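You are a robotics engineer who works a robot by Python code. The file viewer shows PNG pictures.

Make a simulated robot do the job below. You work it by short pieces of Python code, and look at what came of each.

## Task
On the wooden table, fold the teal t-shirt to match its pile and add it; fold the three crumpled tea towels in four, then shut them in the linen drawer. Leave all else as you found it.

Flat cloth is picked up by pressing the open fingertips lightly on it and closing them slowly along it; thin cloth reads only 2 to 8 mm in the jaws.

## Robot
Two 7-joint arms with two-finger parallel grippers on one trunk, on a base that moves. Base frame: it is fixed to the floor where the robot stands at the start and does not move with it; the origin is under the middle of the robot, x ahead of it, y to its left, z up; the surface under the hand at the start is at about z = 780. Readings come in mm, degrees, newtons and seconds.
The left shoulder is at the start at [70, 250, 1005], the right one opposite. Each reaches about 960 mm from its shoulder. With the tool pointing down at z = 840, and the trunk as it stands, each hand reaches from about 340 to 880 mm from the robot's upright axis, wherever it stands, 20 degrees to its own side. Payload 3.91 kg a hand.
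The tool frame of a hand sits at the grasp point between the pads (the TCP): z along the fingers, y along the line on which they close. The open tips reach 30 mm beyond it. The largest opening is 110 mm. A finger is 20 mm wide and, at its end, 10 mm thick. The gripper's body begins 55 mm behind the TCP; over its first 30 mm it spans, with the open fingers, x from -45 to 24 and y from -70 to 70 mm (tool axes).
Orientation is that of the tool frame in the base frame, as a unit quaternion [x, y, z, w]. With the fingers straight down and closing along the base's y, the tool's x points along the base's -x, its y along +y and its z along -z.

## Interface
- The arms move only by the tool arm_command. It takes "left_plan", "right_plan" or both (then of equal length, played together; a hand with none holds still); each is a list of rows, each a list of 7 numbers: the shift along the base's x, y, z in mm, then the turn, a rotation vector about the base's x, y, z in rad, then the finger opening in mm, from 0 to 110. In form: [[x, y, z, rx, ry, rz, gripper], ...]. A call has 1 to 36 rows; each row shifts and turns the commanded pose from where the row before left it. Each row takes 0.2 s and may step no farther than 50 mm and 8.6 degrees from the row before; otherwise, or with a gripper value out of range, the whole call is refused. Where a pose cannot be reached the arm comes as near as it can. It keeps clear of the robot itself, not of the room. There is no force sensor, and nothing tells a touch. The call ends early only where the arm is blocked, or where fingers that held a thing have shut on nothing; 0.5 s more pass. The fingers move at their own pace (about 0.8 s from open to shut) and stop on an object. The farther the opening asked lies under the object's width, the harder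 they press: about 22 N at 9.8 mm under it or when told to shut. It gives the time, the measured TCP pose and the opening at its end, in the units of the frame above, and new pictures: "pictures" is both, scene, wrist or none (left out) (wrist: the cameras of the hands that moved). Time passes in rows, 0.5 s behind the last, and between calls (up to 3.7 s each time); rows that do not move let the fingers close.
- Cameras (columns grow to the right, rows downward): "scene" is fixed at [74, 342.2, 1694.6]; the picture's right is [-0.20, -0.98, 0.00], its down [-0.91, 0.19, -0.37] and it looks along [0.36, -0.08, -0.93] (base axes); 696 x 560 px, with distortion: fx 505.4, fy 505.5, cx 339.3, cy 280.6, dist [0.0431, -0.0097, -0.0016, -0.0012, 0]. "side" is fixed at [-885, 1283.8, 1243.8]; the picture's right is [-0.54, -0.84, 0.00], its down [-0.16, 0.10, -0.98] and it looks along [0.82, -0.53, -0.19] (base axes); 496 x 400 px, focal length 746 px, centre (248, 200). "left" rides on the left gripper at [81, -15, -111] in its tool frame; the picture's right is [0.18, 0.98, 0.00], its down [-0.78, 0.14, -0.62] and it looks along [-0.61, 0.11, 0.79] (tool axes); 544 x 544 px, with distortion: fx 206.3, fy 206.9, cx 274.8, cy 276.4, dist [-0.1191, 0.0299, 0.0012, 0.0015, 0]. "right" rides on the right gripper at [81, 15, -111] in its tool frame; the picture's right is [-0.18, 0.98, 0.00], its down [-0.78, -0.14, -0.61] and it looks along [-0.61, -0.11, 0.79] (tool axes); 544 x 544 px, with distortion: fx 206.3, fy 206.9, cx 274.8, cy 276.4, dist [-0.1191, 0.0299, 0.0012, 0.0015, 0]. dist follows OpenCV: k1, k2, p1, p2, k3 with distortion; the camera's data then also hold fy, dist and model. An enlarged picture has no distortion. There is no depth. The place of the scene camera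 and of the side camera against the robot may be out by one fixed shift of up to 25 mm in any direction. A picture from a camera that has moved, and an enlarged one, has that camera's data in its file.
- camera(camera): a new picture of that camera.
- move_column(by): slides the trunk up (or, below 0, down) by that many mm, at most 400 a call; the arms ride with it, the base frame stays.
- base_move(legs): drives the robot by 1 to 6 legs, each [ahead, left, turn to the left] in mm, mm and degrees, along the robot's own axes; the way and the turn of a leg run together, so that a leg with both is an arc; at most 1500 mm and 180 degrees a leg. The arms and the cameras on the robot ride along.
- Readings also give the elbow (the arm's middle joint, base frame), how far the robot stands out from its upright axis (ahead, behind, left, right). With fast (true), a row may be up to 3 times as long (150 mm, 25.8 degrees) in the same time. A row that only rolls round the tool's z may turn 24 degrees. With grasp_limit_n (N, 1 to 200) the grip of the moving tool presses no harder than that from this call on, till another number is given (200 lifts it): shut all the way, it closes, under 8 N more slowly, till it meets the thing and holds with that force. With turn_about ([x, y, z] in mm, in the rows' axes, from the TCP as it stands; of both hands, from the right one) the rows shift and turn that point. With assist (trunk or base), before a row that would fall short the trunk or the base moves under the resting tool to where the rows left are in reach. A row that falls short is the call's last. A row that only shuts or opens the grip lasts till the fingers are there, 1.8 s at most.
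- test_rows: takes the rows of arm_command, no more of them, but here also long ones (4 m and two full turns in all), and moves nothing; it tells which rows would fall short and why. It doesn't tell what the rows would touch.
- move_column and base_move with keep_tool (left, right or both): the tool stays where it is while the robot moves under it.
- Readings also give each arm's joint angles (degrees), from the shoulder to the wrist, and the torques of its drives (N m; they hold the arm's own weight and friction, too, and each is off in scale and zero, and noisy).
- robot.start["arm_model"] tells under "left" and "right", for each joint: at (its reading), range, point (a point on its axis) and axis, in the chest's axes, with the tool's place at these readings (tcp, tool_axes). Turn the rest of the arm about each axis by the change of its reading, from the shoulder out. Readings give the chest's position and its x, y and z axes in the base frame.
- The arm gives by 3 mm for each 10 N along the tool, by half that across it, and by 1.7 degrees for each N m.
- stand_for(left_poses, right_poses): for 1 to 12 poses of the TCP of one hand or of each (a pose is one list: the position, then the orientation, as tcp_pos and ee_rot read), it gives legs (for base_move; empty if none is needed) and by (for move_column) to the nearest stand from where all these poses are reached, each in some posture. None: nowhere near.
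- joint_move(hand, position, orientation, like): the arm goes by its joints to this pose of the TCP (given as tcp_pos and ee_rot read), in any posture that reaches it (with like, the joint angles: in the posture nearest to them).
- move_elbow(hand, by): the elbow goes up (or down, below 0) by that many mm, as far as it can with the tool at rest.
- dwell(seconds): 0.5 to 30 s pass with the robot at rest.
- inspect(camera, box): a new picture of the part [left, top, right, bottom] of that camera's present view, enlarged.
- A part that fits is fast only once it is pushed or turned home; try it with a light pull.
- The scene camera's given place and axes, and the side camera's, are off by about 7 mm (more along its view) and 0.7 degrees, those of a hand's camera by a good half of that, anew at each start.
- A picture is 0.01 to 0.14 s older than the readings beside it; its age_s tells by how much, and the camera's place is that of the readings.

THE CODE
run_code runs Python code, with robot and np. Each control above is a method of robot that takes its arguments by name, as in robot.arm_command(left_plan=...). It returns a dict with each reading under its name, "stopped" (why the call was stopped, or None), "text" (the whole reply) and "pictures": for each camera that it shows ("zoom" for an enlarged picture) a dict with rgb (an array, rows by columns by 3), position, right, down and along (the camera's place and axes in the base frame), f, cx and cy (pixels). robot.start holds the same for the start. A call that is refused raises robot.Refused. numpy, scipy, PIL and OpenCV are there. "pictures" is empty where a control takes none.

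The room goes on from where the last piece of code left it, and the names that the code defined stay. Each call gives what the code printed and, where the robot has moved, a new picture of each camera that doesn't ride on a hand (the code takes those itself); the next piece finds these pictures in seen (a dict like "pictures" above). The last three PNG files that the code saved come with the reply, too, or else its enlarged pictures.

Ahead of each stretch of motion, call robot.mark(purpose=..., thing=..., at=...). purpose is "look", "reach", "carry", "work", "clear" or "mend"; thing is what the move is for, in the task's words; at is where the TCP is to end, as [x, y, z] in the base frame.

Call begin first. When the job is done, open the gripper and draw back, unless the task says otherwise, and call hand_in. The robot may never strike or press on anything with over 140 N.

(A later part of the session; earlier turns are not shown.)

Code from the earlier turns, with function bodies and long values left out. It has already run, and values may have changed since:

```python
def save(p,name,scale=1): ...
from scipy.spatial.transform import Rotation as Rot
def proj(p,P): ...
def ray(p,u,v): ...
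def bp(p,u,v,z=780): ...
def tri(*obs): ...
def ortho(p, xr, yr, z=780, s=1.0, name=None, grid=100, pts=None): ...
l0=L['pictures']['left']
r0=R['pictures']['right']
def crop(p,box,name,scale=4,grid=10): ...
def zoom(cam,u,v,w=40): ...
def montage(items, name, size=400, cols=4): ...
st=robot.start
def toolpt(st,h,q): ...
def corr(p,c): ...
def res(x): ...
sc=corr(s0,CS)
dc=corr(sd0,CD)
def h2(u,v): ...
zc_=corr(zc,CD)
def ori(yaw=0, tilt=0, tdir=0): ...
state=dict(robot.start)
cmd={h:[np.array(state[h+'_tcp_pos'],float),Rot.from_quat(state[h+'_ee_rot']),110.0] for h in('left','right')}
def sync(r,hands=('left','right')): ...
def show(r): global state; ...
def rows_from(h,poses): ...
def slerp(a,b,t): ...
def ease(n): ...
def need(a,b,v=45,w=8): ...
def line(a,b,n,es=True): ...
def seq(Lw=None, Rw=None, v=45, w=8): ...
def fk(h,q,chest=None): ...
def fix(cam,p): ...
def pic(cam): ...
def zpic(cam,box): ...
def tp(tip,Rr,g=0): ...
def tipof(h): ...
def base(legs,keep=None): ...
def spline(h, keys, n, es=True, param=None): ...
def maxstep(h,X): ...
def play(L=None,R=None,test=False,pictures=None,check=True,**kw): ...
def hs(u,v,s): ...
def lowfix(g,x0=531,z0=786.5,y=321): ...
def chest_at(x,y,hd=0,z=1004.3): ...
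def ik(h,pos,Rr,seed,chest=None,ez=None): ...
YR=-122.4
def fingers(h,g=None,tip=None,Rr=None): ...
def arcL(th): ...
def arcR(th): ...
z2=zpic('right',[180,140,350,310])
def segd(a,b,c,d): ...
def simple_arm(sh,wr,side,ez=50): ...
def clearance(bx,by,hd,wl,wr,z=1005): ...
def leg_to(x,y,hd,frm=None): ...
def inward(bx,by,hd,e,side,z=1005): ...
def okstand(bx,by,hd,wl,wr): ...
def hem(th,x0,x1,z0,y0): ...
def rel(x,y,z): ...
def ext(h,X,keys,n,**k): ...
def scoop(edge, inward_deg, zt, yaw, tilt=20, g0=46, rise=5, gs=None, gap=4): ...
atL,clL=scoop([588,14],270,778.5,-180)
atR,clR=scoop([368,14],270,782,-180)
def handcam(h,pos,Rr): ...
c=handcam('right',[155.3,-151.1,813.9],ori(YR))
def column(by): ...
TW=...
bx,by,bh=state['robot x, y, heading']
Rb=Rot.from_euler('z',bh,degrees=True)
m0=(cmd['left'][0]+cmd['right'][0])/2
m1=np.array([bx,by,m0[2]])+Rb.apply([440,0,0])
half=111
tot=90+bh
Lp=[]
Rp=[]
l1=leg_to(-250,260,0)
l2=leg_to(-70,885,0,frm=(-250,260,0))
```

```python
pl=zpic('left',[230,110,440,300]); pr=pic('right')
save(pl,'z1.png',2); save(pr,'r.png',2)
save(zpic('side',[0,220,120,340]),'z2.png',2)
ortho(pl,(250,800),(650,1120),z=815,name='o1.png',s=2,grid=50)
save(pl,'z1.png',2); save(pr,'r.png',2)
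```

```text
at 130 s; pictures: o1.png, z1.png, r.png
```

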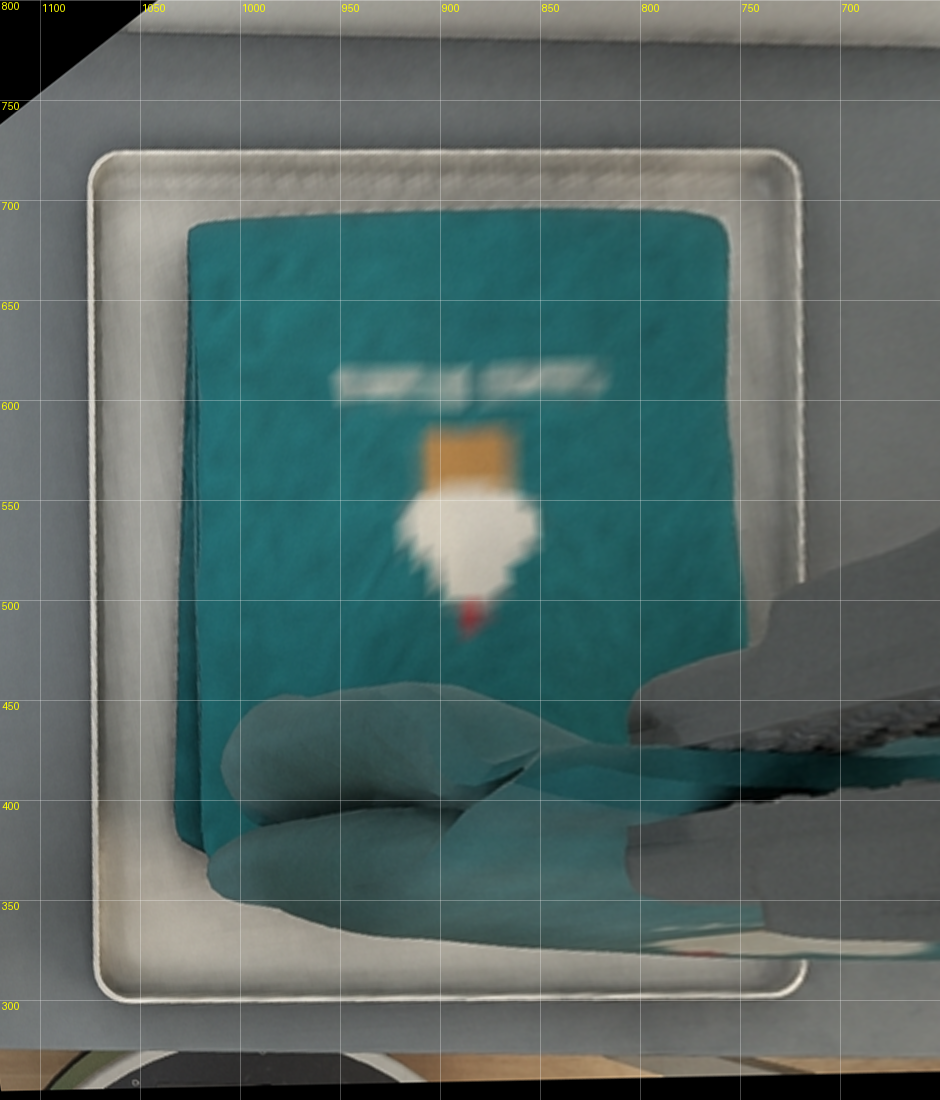

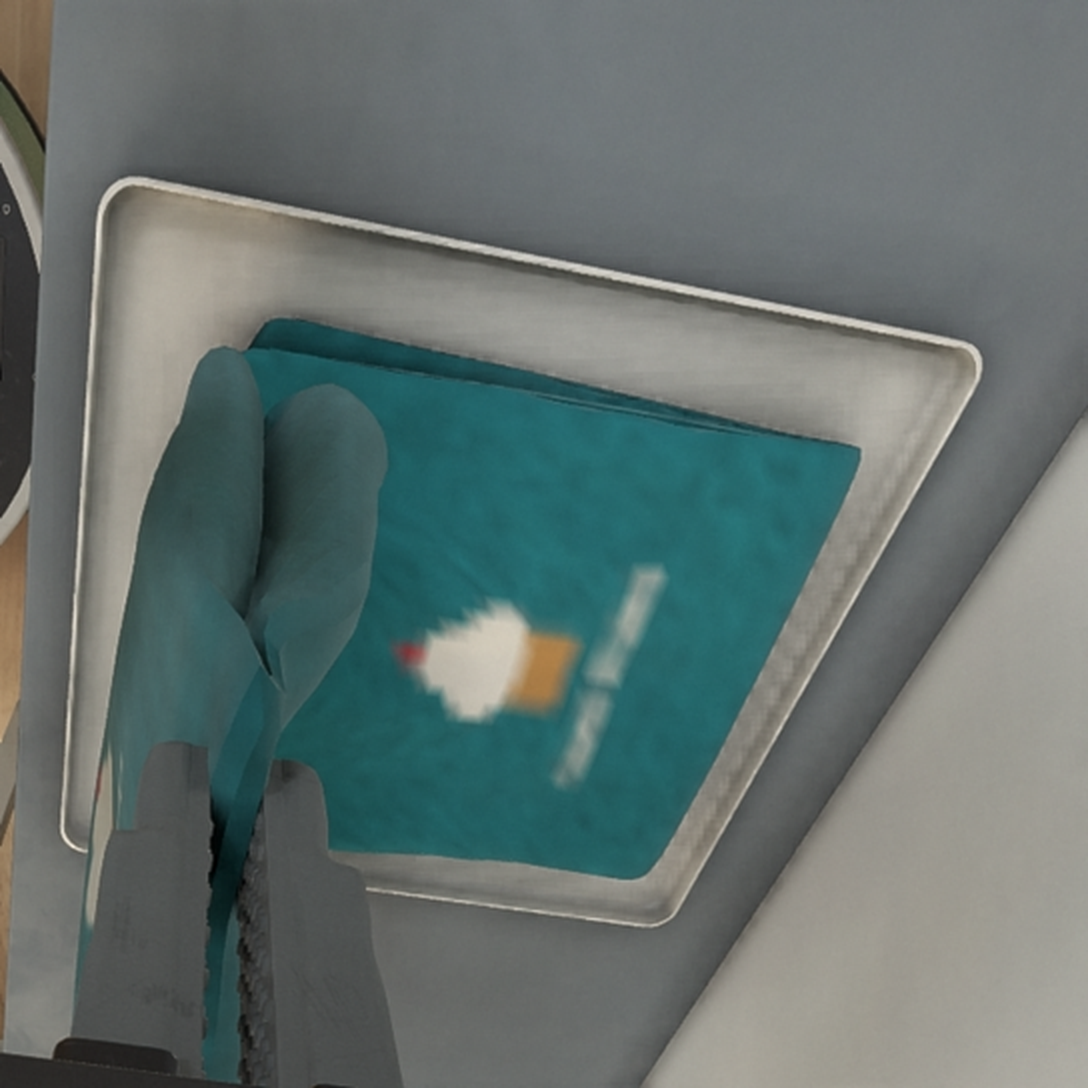

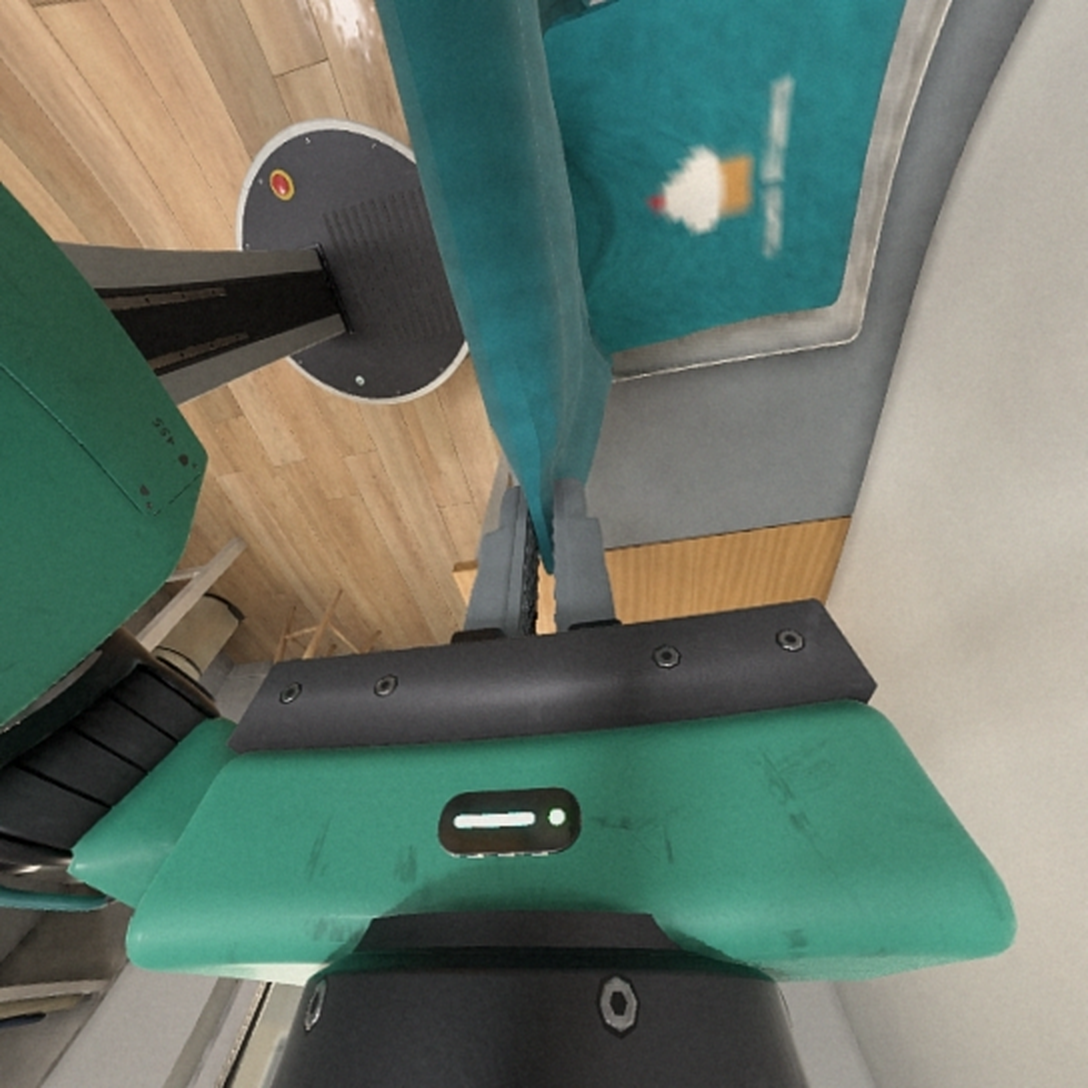

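```python
keys=[(310,1188,0),(282,1150,0),(325,1105,0),(420,1066,3),(520,972,8),(605,897,12)]
par=[0,70,130,200,300,430,540]
Lp=spline('left',[tp([x_,999,z_],ori(-90,t,180)) for x_,z_,t in keys],20,param=par)
Rp=spline('right',[tp([x_,777,z_+3],ori(-90,t,180)) for x_,z_,t in keys],20,param=par)
robot.mark(purpose='carry',thing='folded teal t-shirt, onto its pile',at=Rp[-1][0].tolist())
r=play(Lp,Rp)
save(zpic('side',[0,220,120,340]),'z2.png',2); save(pic('left'),'l.png',2); save(pic('right'),'r.png',2)
```

```text
t 134.9 stopped None base [-67.4, 891.6, -0.7] chest z 1210.1
  left [612.5, 1000.2, 925.1] err [ 1.3  1.2 -1.2] 0.0 w 6.7 elb [391.1, 1247.9, 1221.1] q [92.6, 19.1, -110.5, 67.7, 108.8, -81.0, -44.7] tq [30.99, 0.73, 10.47, -1.14]
  right [612.1, 777.8, 928.3] err [ 0.9  0.8 -1. ] 0.3 w 7.4 elb [382.0, 523.8, 1171.9] q [84.5, 18.9, -95.0, 66.2, -83.5, 90.0, -43.5] tq [29.14, 0.5, 10.01, 0.29]
at 135 s; pictures: scene, side, z2.png, l.png, r.png
```

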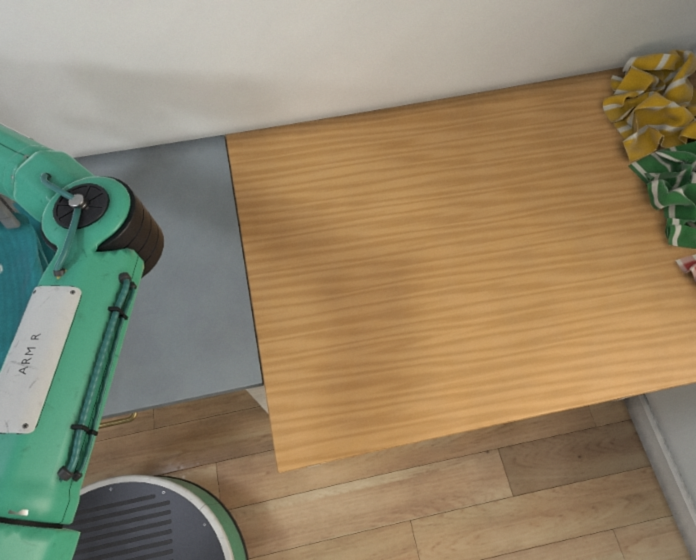

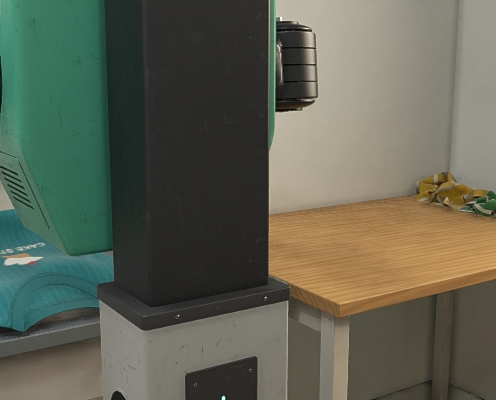

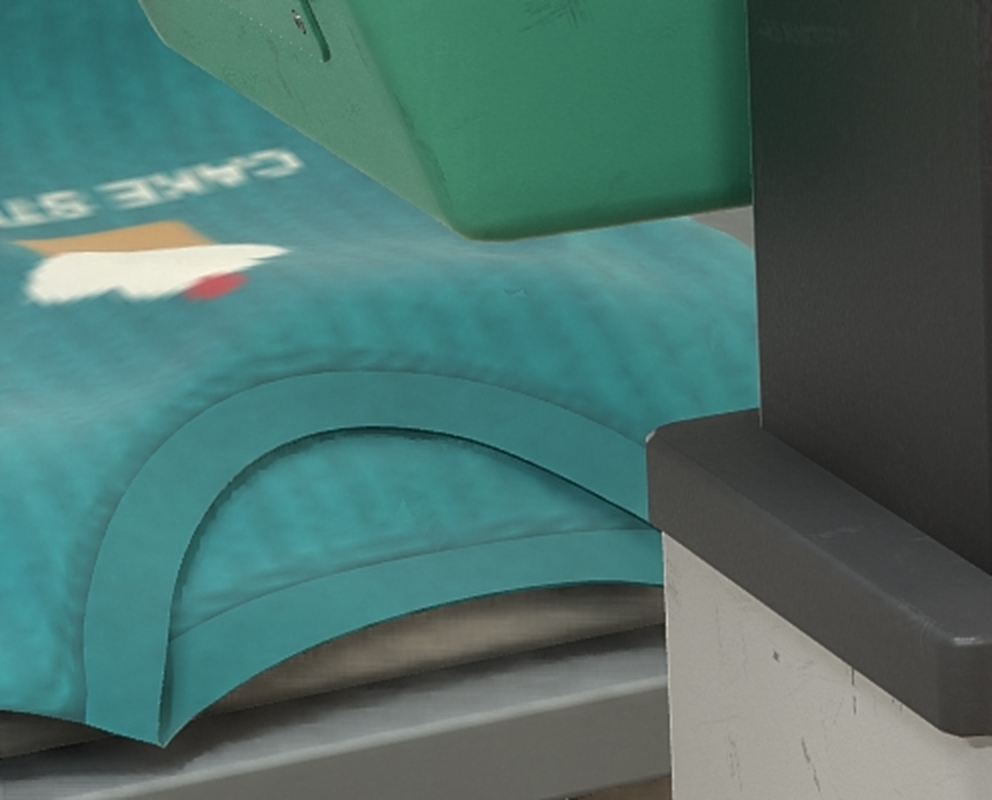

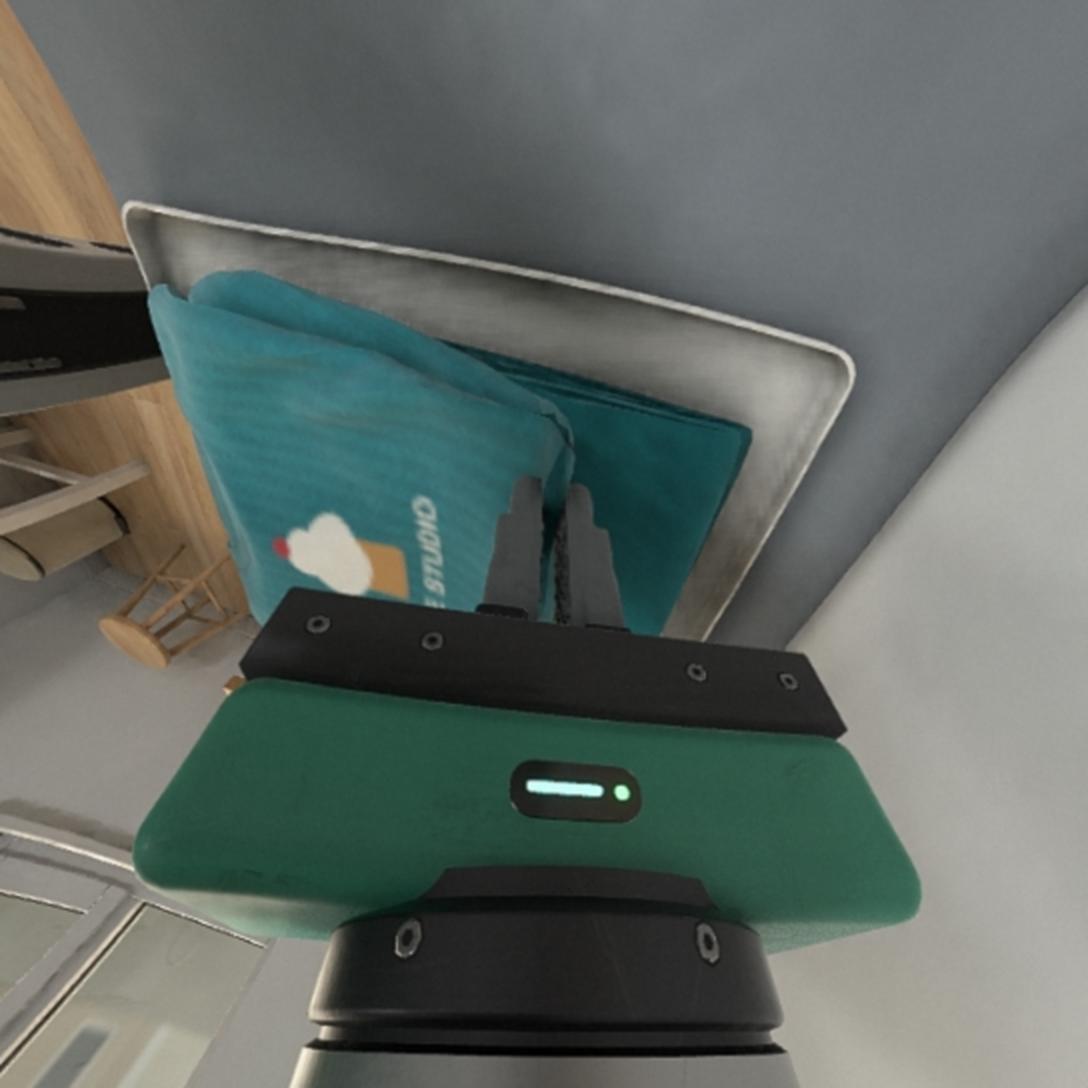

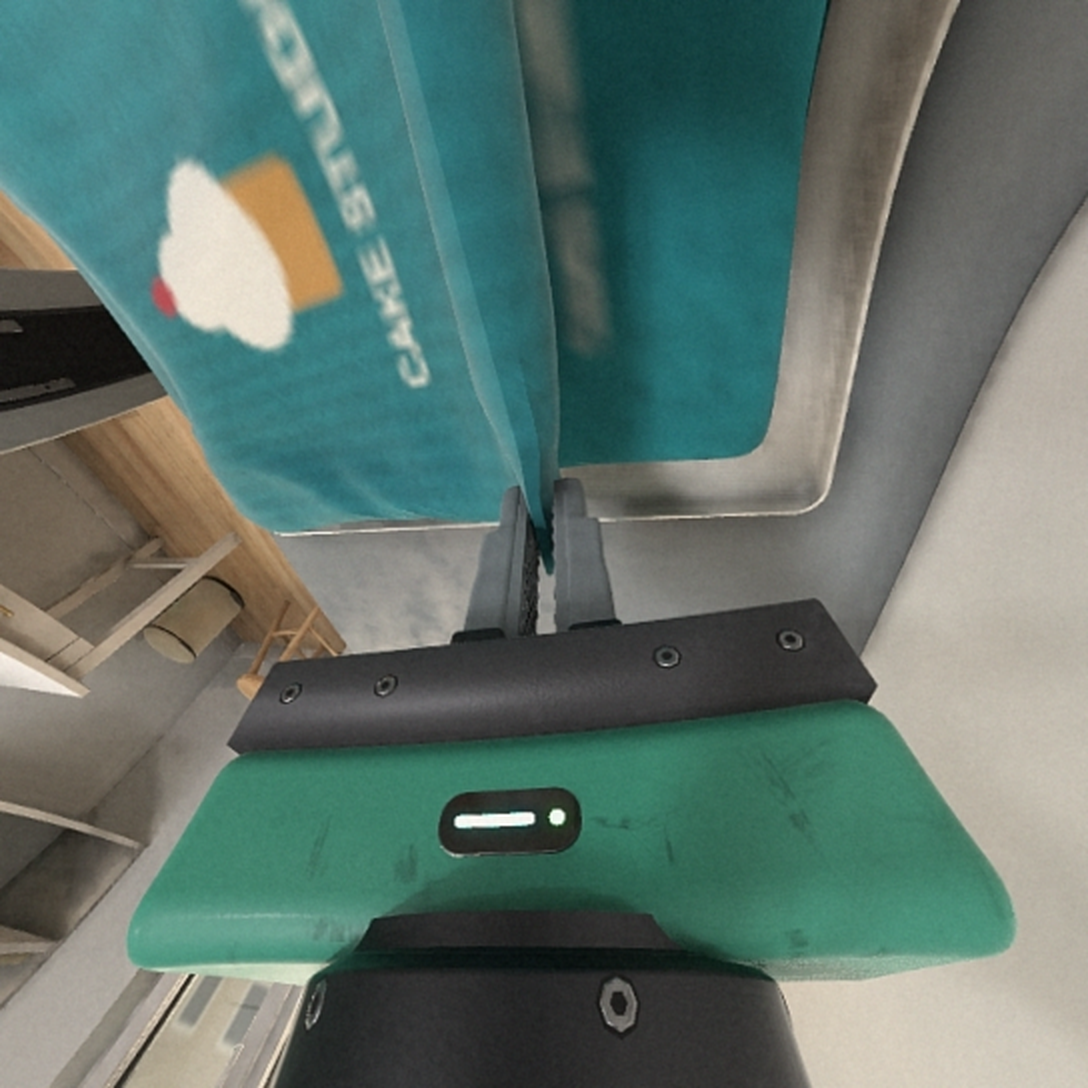

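```python
keys=[(650,868,16),(680,842,20)]
Lp=spline('left',[tp([x_,999,z_],ori(-90,t,180)) for x_,z_,t in keys],6)
Rp=spline('right',[tp([x_,777,z_+3],ori(-90,t,180)) for x_,z_,t in keys],6)
robot.mark(purpose='carry',thing='folded teal t-shirt, onto its pile',at=Rp[-1][0].tolist())
r=play(Lp,Rp)
z2=zpic('side',[0,220,120,340]); save(z2,'z2.png',2); save(pic('left'),'l.png',2); save(pic('right'),'r.png',2)
```

```text
Traceback (most recent call last):
  File "code54", line 6, in <module>
    r=play(Lp,Rp)
  File "code19", line 13, in play
    if 'every row is in reach' not in r['text']: raise RuntimeError(r['text'])
                                                 ^^^^^^^^^^^^^^^^^^^^^^^^^^^^^
RuntimeError: left hand would fall short: row 6 (row 6: joint 4 at its end (1 is at the shoulder); short by 7.0 mm and 1.0 degrees; the last pose is in reach with the trunk moved by -50.0 mm; with assist the robot looks for a place from which the rows are in reach)
right hand would fall short: row 6 (row 6: the arm is stretched; short by 12.0 mm and 1.0 degrees; the last pose is in reach with the trunk moved by -100.0 mm; with assist the robot looks for a place from which the rows are in reach)
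at 135 s; pictures: scene, side
```

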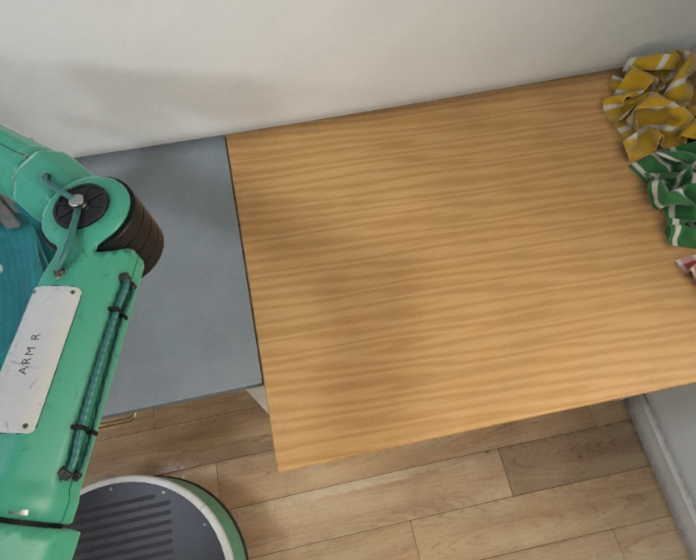

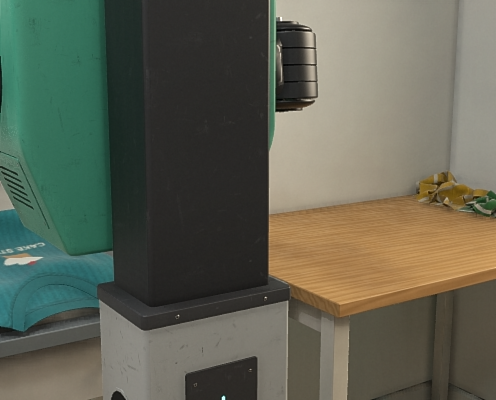

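```python
r=robot.move_column(by=-170,keep_tool='both'); show(r); sync(r)
keys=[(650,868,15),(680,842,18)]
Lp=spline('left',[tp([x_,1000,z_],ori(-90,t,180)) for x_,z_,t in keys],6)
Rp=spline('right',[tp([x_,778,z_+3],ori(-90,t,180)) for x_,z_,t in keys],6)
r=play(Lp,Rp)
save(pic('left'),'l.png',2); save(pic('right'),'r.png',2)
```

```text
t 138.3 stopped None base [-67.4, 891.6, -0.7] chest z 1044.0
  left [612.3, 1000.2, 925.6] err [ 1.1  1.2 -0.7] 0.1 w 6.7 elb [378.1, 1254.9, 1136.0] q [104.7, 20.3, -105.2, 68.6, 114.9, -94.1, -43.4] tq [30.49, -0.82, 9.95, -2.48]
  right [612.1, 777.7, 929.3] err [ 0.9  0.7 -0. ] 0.3 w 7.4 elb [380.9, 520.9, 1090.1] q [96.9, 19.3, -90.6, 66.9, -76.0, 102.2, -41.6] tq [29.01, 0.57, 9.33, -1.21]
t 140.7 stopped None base [-67.4, 891.6, -0.7] chest z 1044.0
  left [689.0, 999.8, 870.1] err [-0.3 -0.2 -0.4] 0.1 w 6.7 elb [405.1, 1153.1, 1074.1] q [95.0, 5.4, -104.9, 33.3, 113.0, -102.1, -62.1] tq [34.05, -0.26, 5.82, -1.89]
  right [689.6, 778.7, 872.6] err [ 0.3  0.7 -0.9] 0.2 w 7.4 elb [400.9, 635.0, 1056.1] q [91.8, 2.7, -93.2, 29.2, -78.3, 105.9, -63.2] tq [30.51, 0.42, 4.92, -1.34]
at 141 s; pictures: scene, side, l.png, r.png
```

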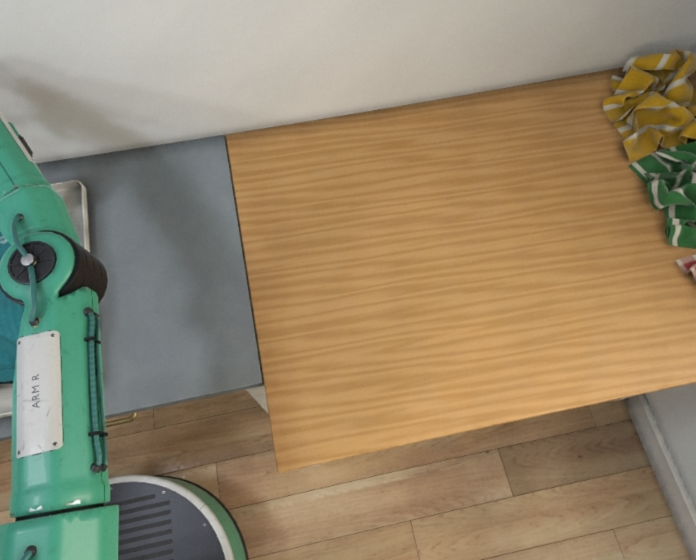

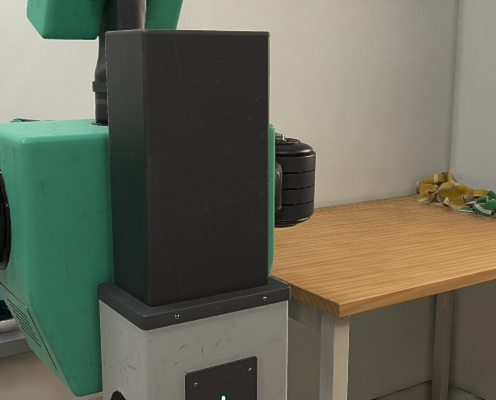

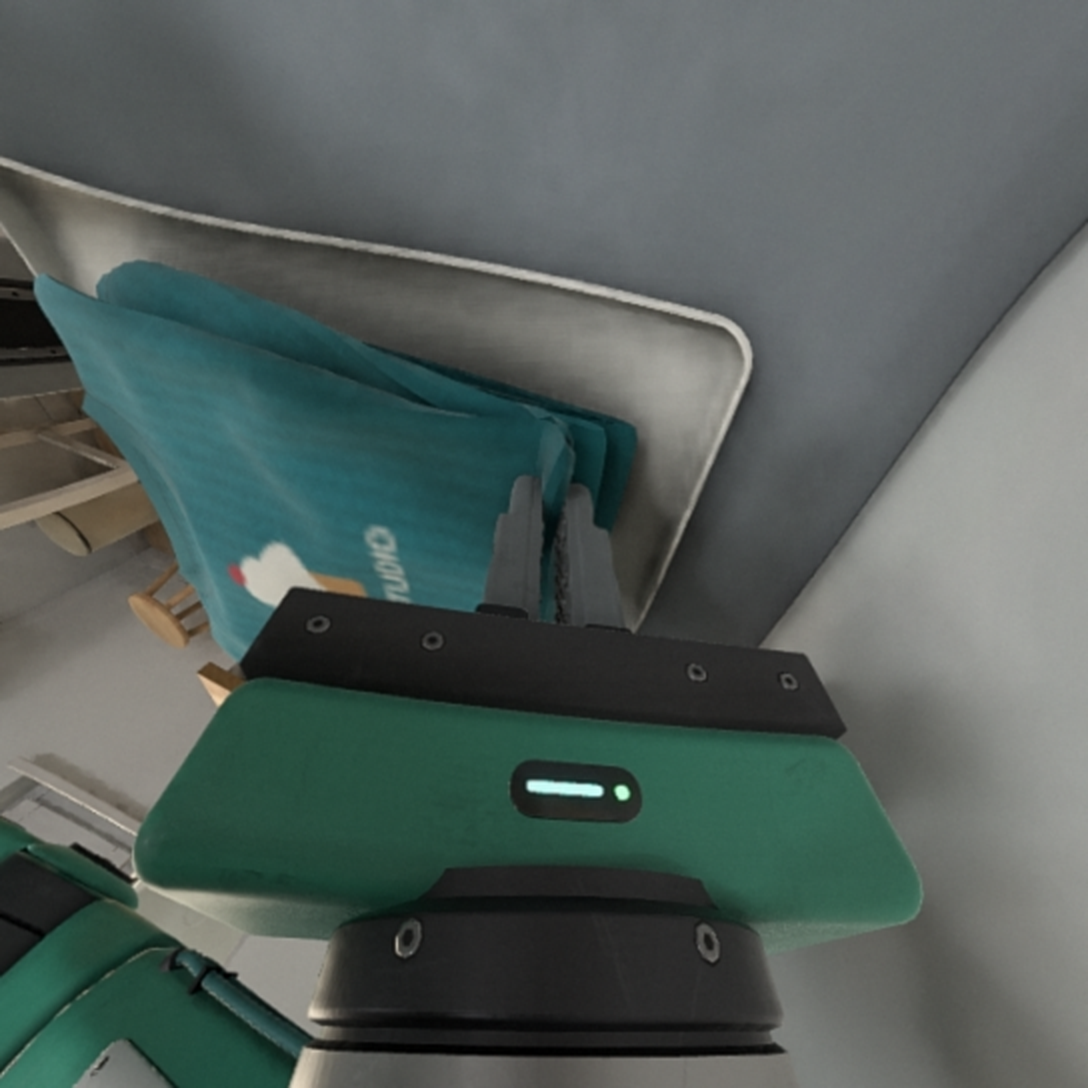

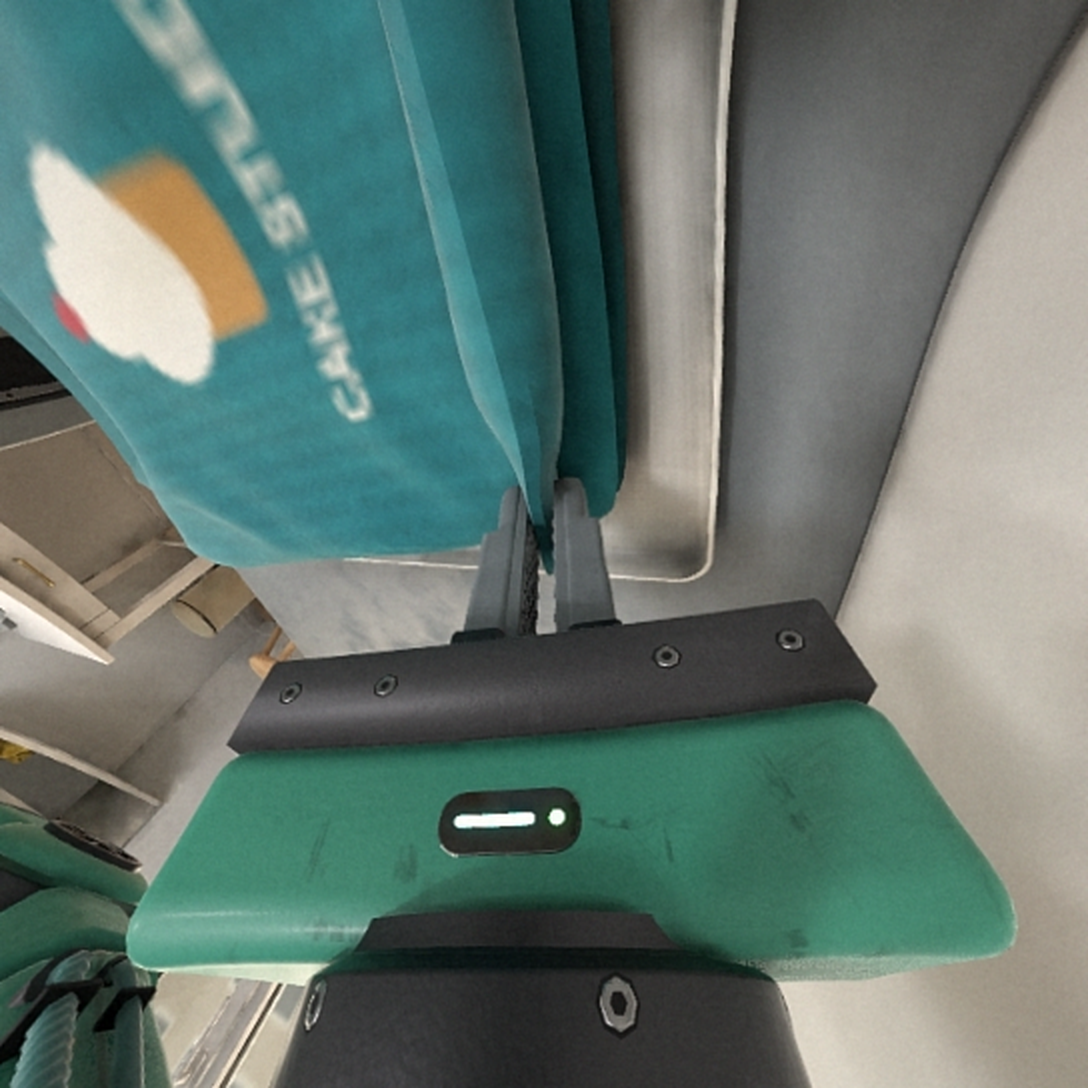

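```python
def rel(y,dz):
    o=ori(-90,18,180)
    return [tp([683,y,835+dz],o,0),tp([683,y,836+dz],o,20),tp([684,y,839+dz],o,34),tp([688,y,850+dz],ori(-90,15,180),40),tp([690,y,872+dz],ori(-90,10,180),44),tp([684,y,900+dz],ori(-90,4,180),48)]
Lp=ext('left',rel(1000,0),[tp([600,1010,960],ori(-90),60),tp([520,1000,980],ori(-90),60)],6)
Rp=ext('right',rel(778,3),[tp([600,760,960],ori(-90),60),tp([500,720,980],ori(-90),60)],6)
robot.mark(purpose='clear',thing='teal t-shirt on its pile',at=Rp[-1][0].tolist())
r=play(Lp,Rp)
pl=pic('left'); save(pl,'l.png',2); save(pic('right'),'r.png',2)
ortho(pl,(250,800),(650,1120),z=840,name='o1.png',s=2,grid=50)
```

```text
t 144.5 stopped None base [-67.4, 891.6, -0.7] chest z 1044.0
  left [518.6, 1000.4, 1009.5] err [-1.4  0.4 -0.5] 0.3 w 58.3 elb [325.9, 1320.9, 1202.0] q [117.2, 30.4, -103.6, 95.3, 112.9, -88.5, -27.5] tq [25.3, -1.62, 11.17, -2.71]
  right [500.2, 720.5, 1010.0] err [0.2 0.5 0. ] 0.3 w 59.8 elb [311.9, 404.9, 1137.8] q [106.4, 38.0, -88.2, 100.1, -75.2, 99.0, -27.3] tq [22.03, -1.17, 10.72, -2.11]
at 144 s; pictures: scene, side, l.png, r.png, o1.png
```

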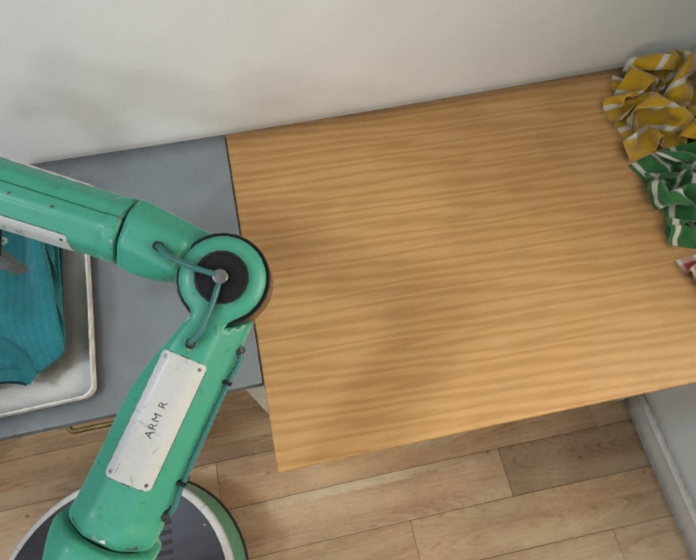

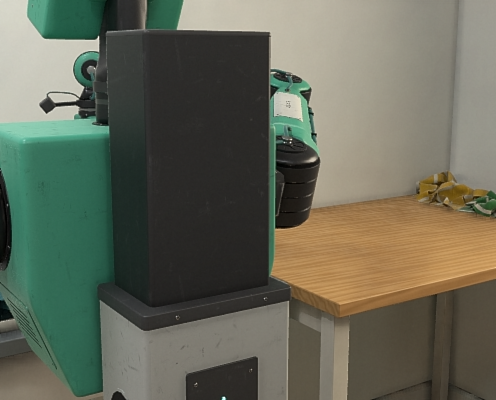

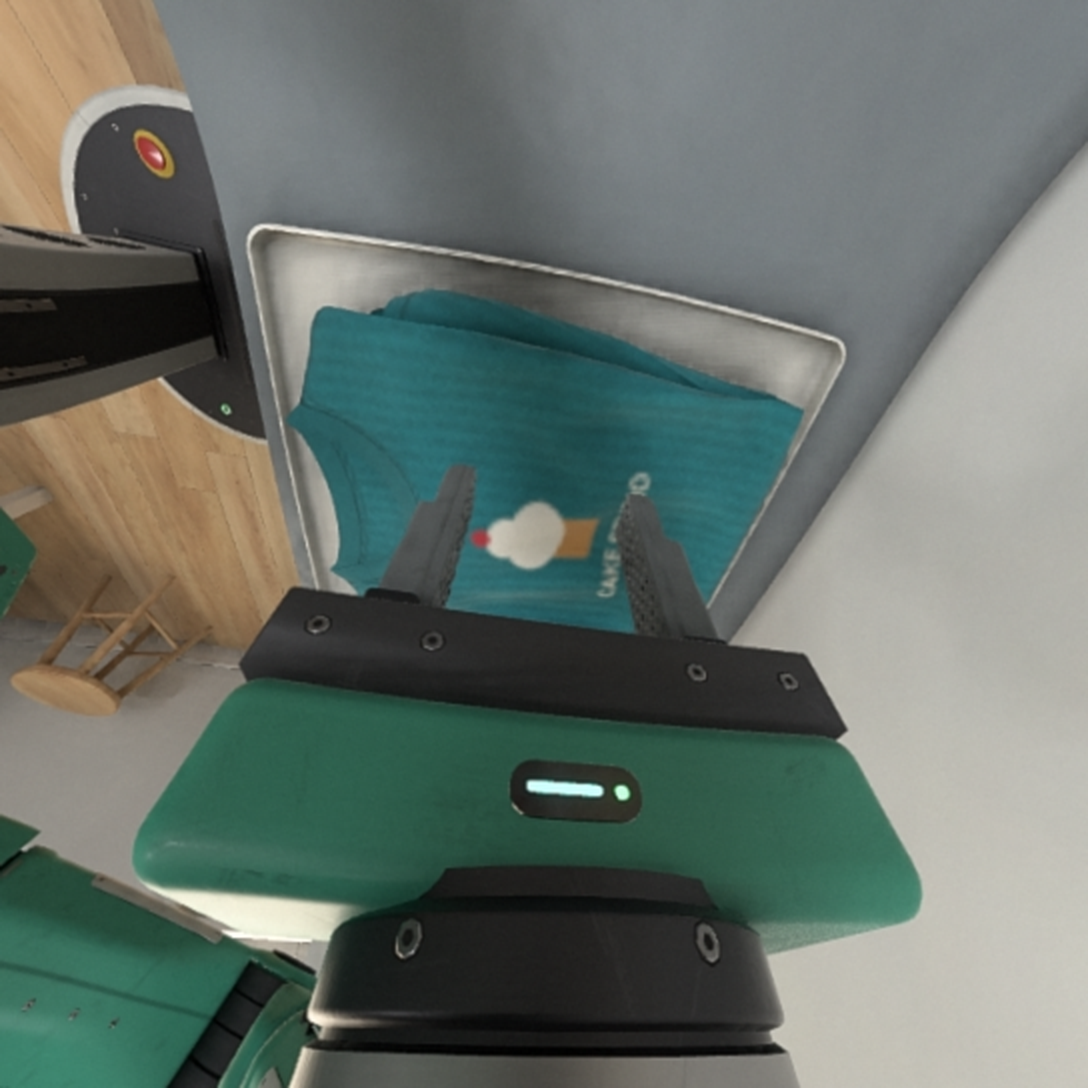

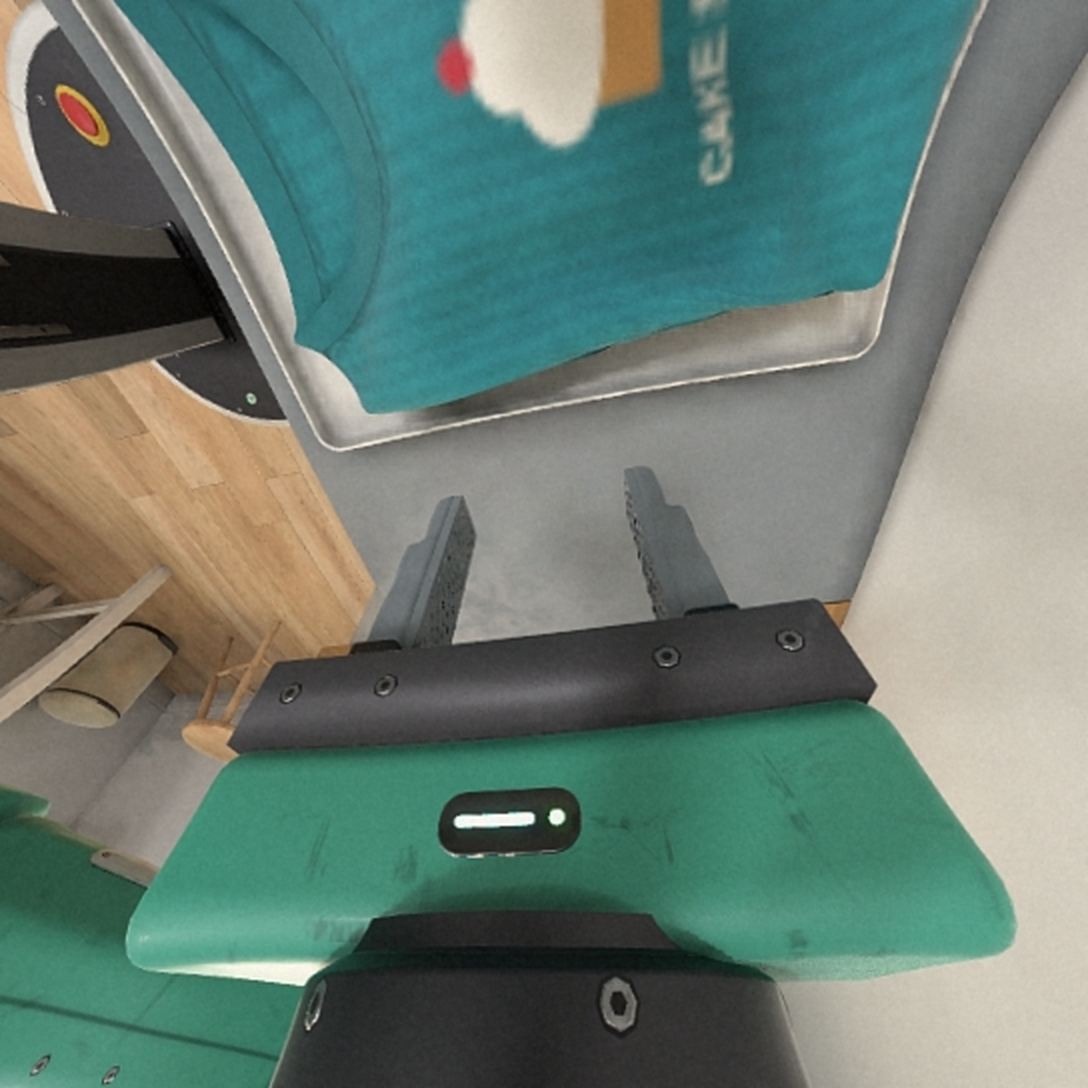

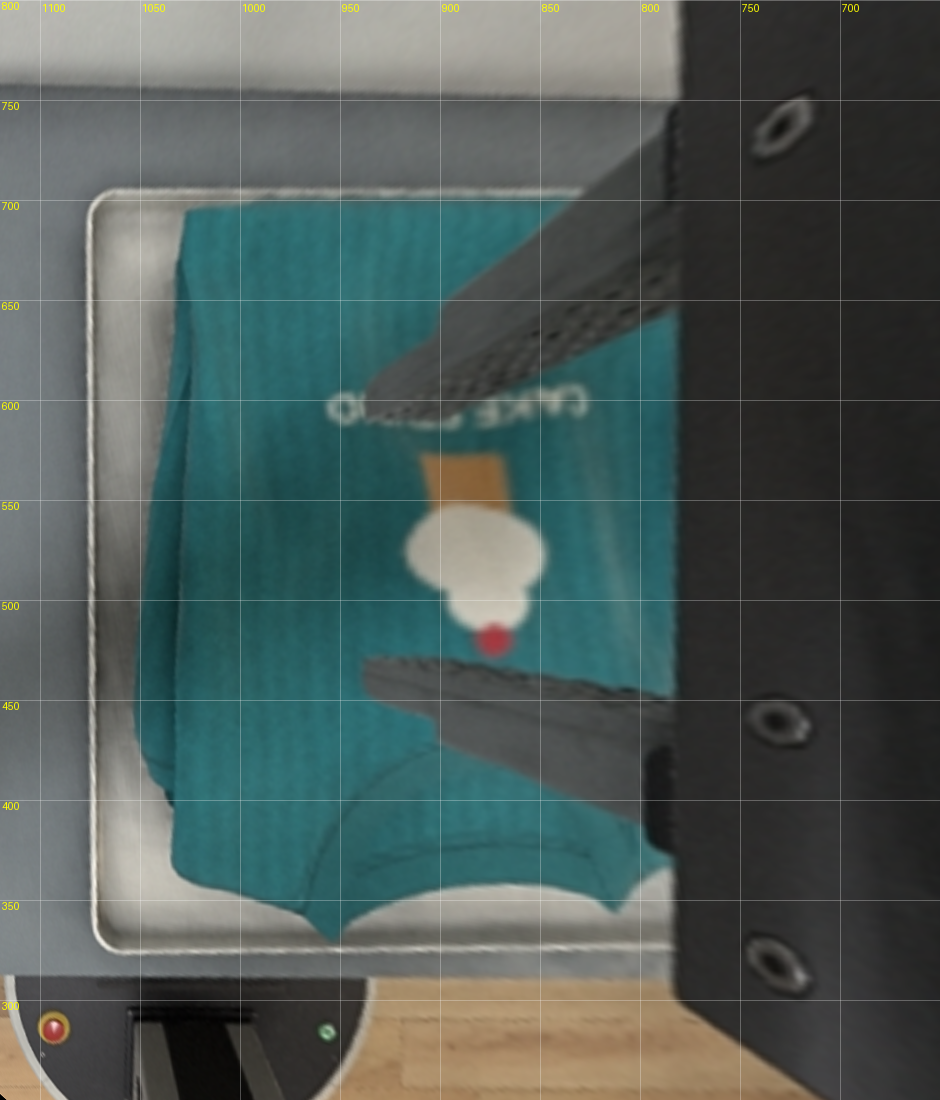

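```python
robot.mark(purpose='reach',thing='linen drawer, handle',at=[265,733,684])
r=base([[-400,-60,0]])
pl=pic('left'); pr=pic('right'); save(pl,'l.png',2); save(pr,'r.png',2)
```

```text
t 147.3 stopped None base [-466.8, 833.1, -0.4] chest z 1043.9
  left [119.8, 948.3, 1010.1] err [0. 0. 0.] 0.0 w 58.3 elb [-73.9, 1268.0, 1202.0] q [117.2, 30.4, -103.6, 95.3, 112.9, -88.5, -27.4] tq [24.99, -1.27, 10.69, -2.93]
  right [102.8, 668.2, 1010.3] err [0. 0. 0.] 0.0 w 59.8 elb [-82.9, 350.9, 1137.9] q [106.4, 38.0, -88.2, 100.1, -75.2, 99.1, -27.2] tq [22.8, -1.7, 9.8, -2.74]
at 147 s; pictures: scene, side, l.png, r.png
```

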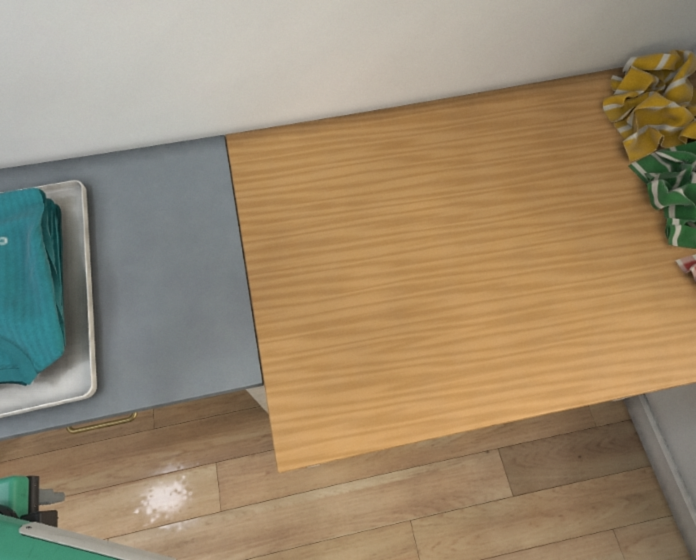

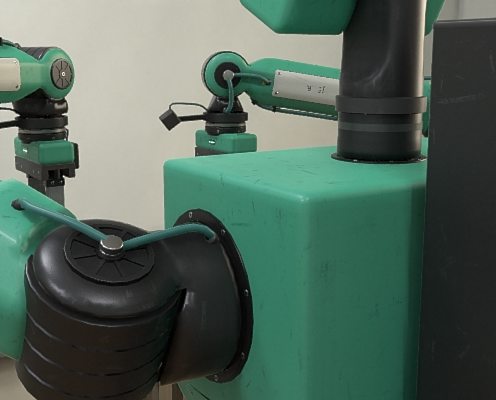

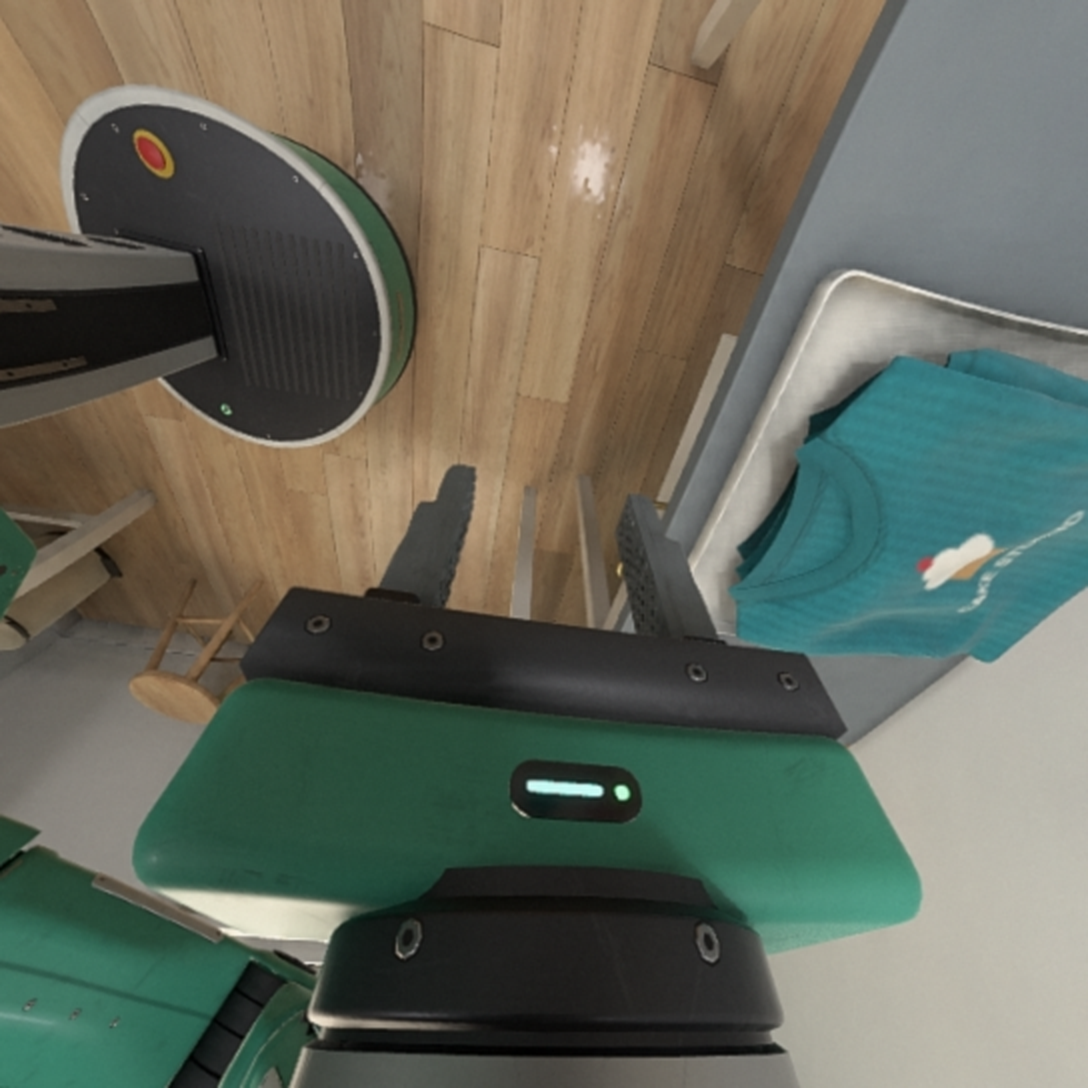

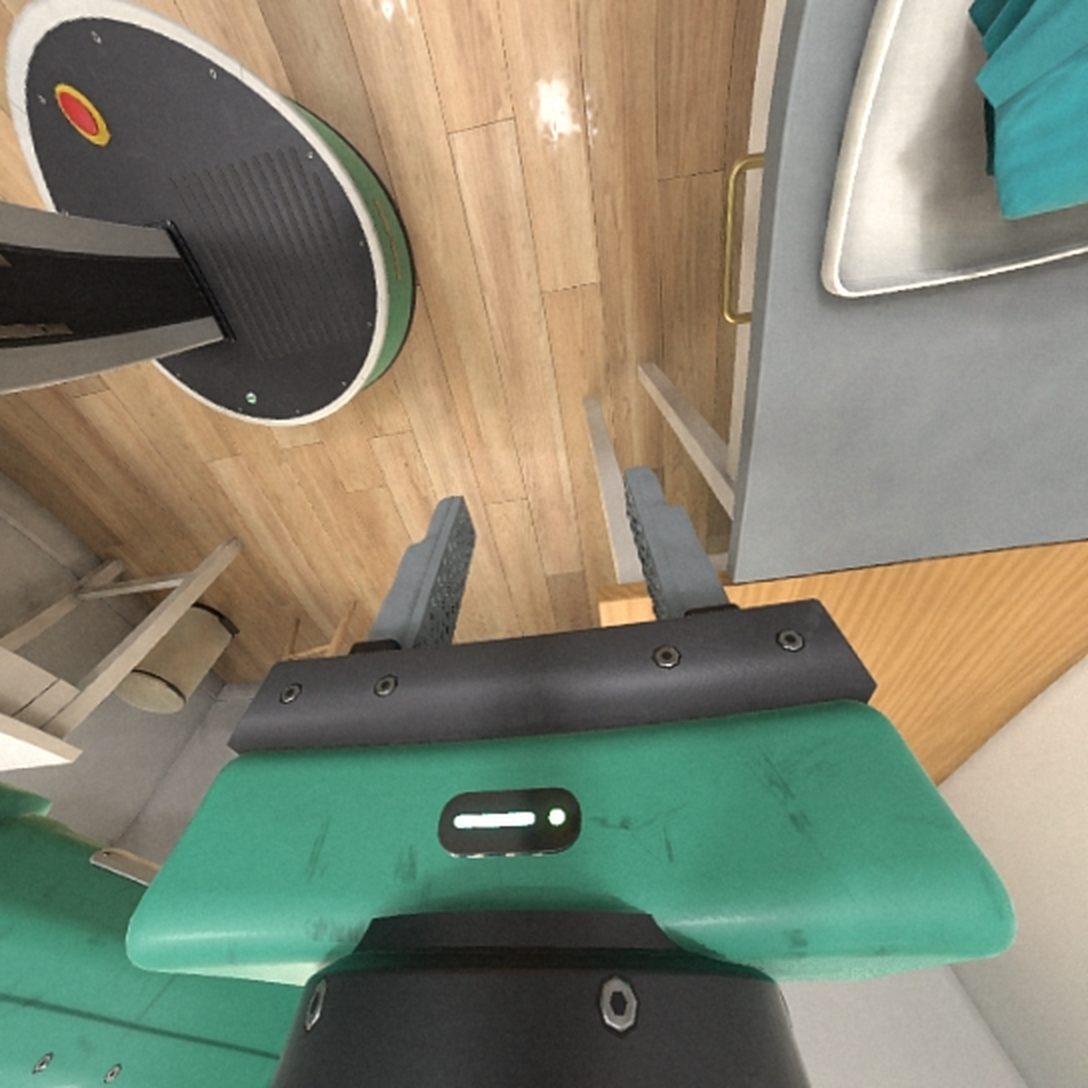

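```python
zr=zpic('right',[330,60,420,180]); zs2=zpic('scene',[55,395,150,445]); save(zr,'z1.png',1.5); save(zs2,'z2.png',1.5)
ps=pic('scene')
print('L bend',tri((pr,367.5,83),(ps,70,430.5),(zc_,*h2(182,696))))
print('R bend',tri((pr,364,157),(ps,133.5,418),(zc_,*h2(375,650))))
for (u,v) in((152,678),(353,630)):
    d=ray(zc_,*h2(u,v)); print('root',zc_['position']+(684-zc_['position'][2])/d[2]*d)
for X in(300,310):
  for (u,v) in((640,655),(645,483),(100,797)):
    d=ray(zc_,*h2(u,v)); print('front corner',(zc_['position']+(X-zc_['position'][0])/d[0]*d).round())
print('front left end',bp(pl,361.5,167,620))
```

```text
L bend (array([276.05 , 790.978, 684.548]), [3.5, 2.8, 1.4])
R bend (array([274.756, 676.055, 685.101]), [3.2, 2.3, 1.6])
root [305.777 796.541 684.   ]
root [306.325 674.279 684.   ]
front corner [300. 482. 627.]
front corner [300. 479. 737.]
front corner [300. 831. 626.]
front corner [310. 475. 622.]
front corner [310. 472. 733.]
front corner [310. 827. 621.]
front left end [309.085 991.796 620.   ]
at 147 s; pictures: z1.png, z2.png
```

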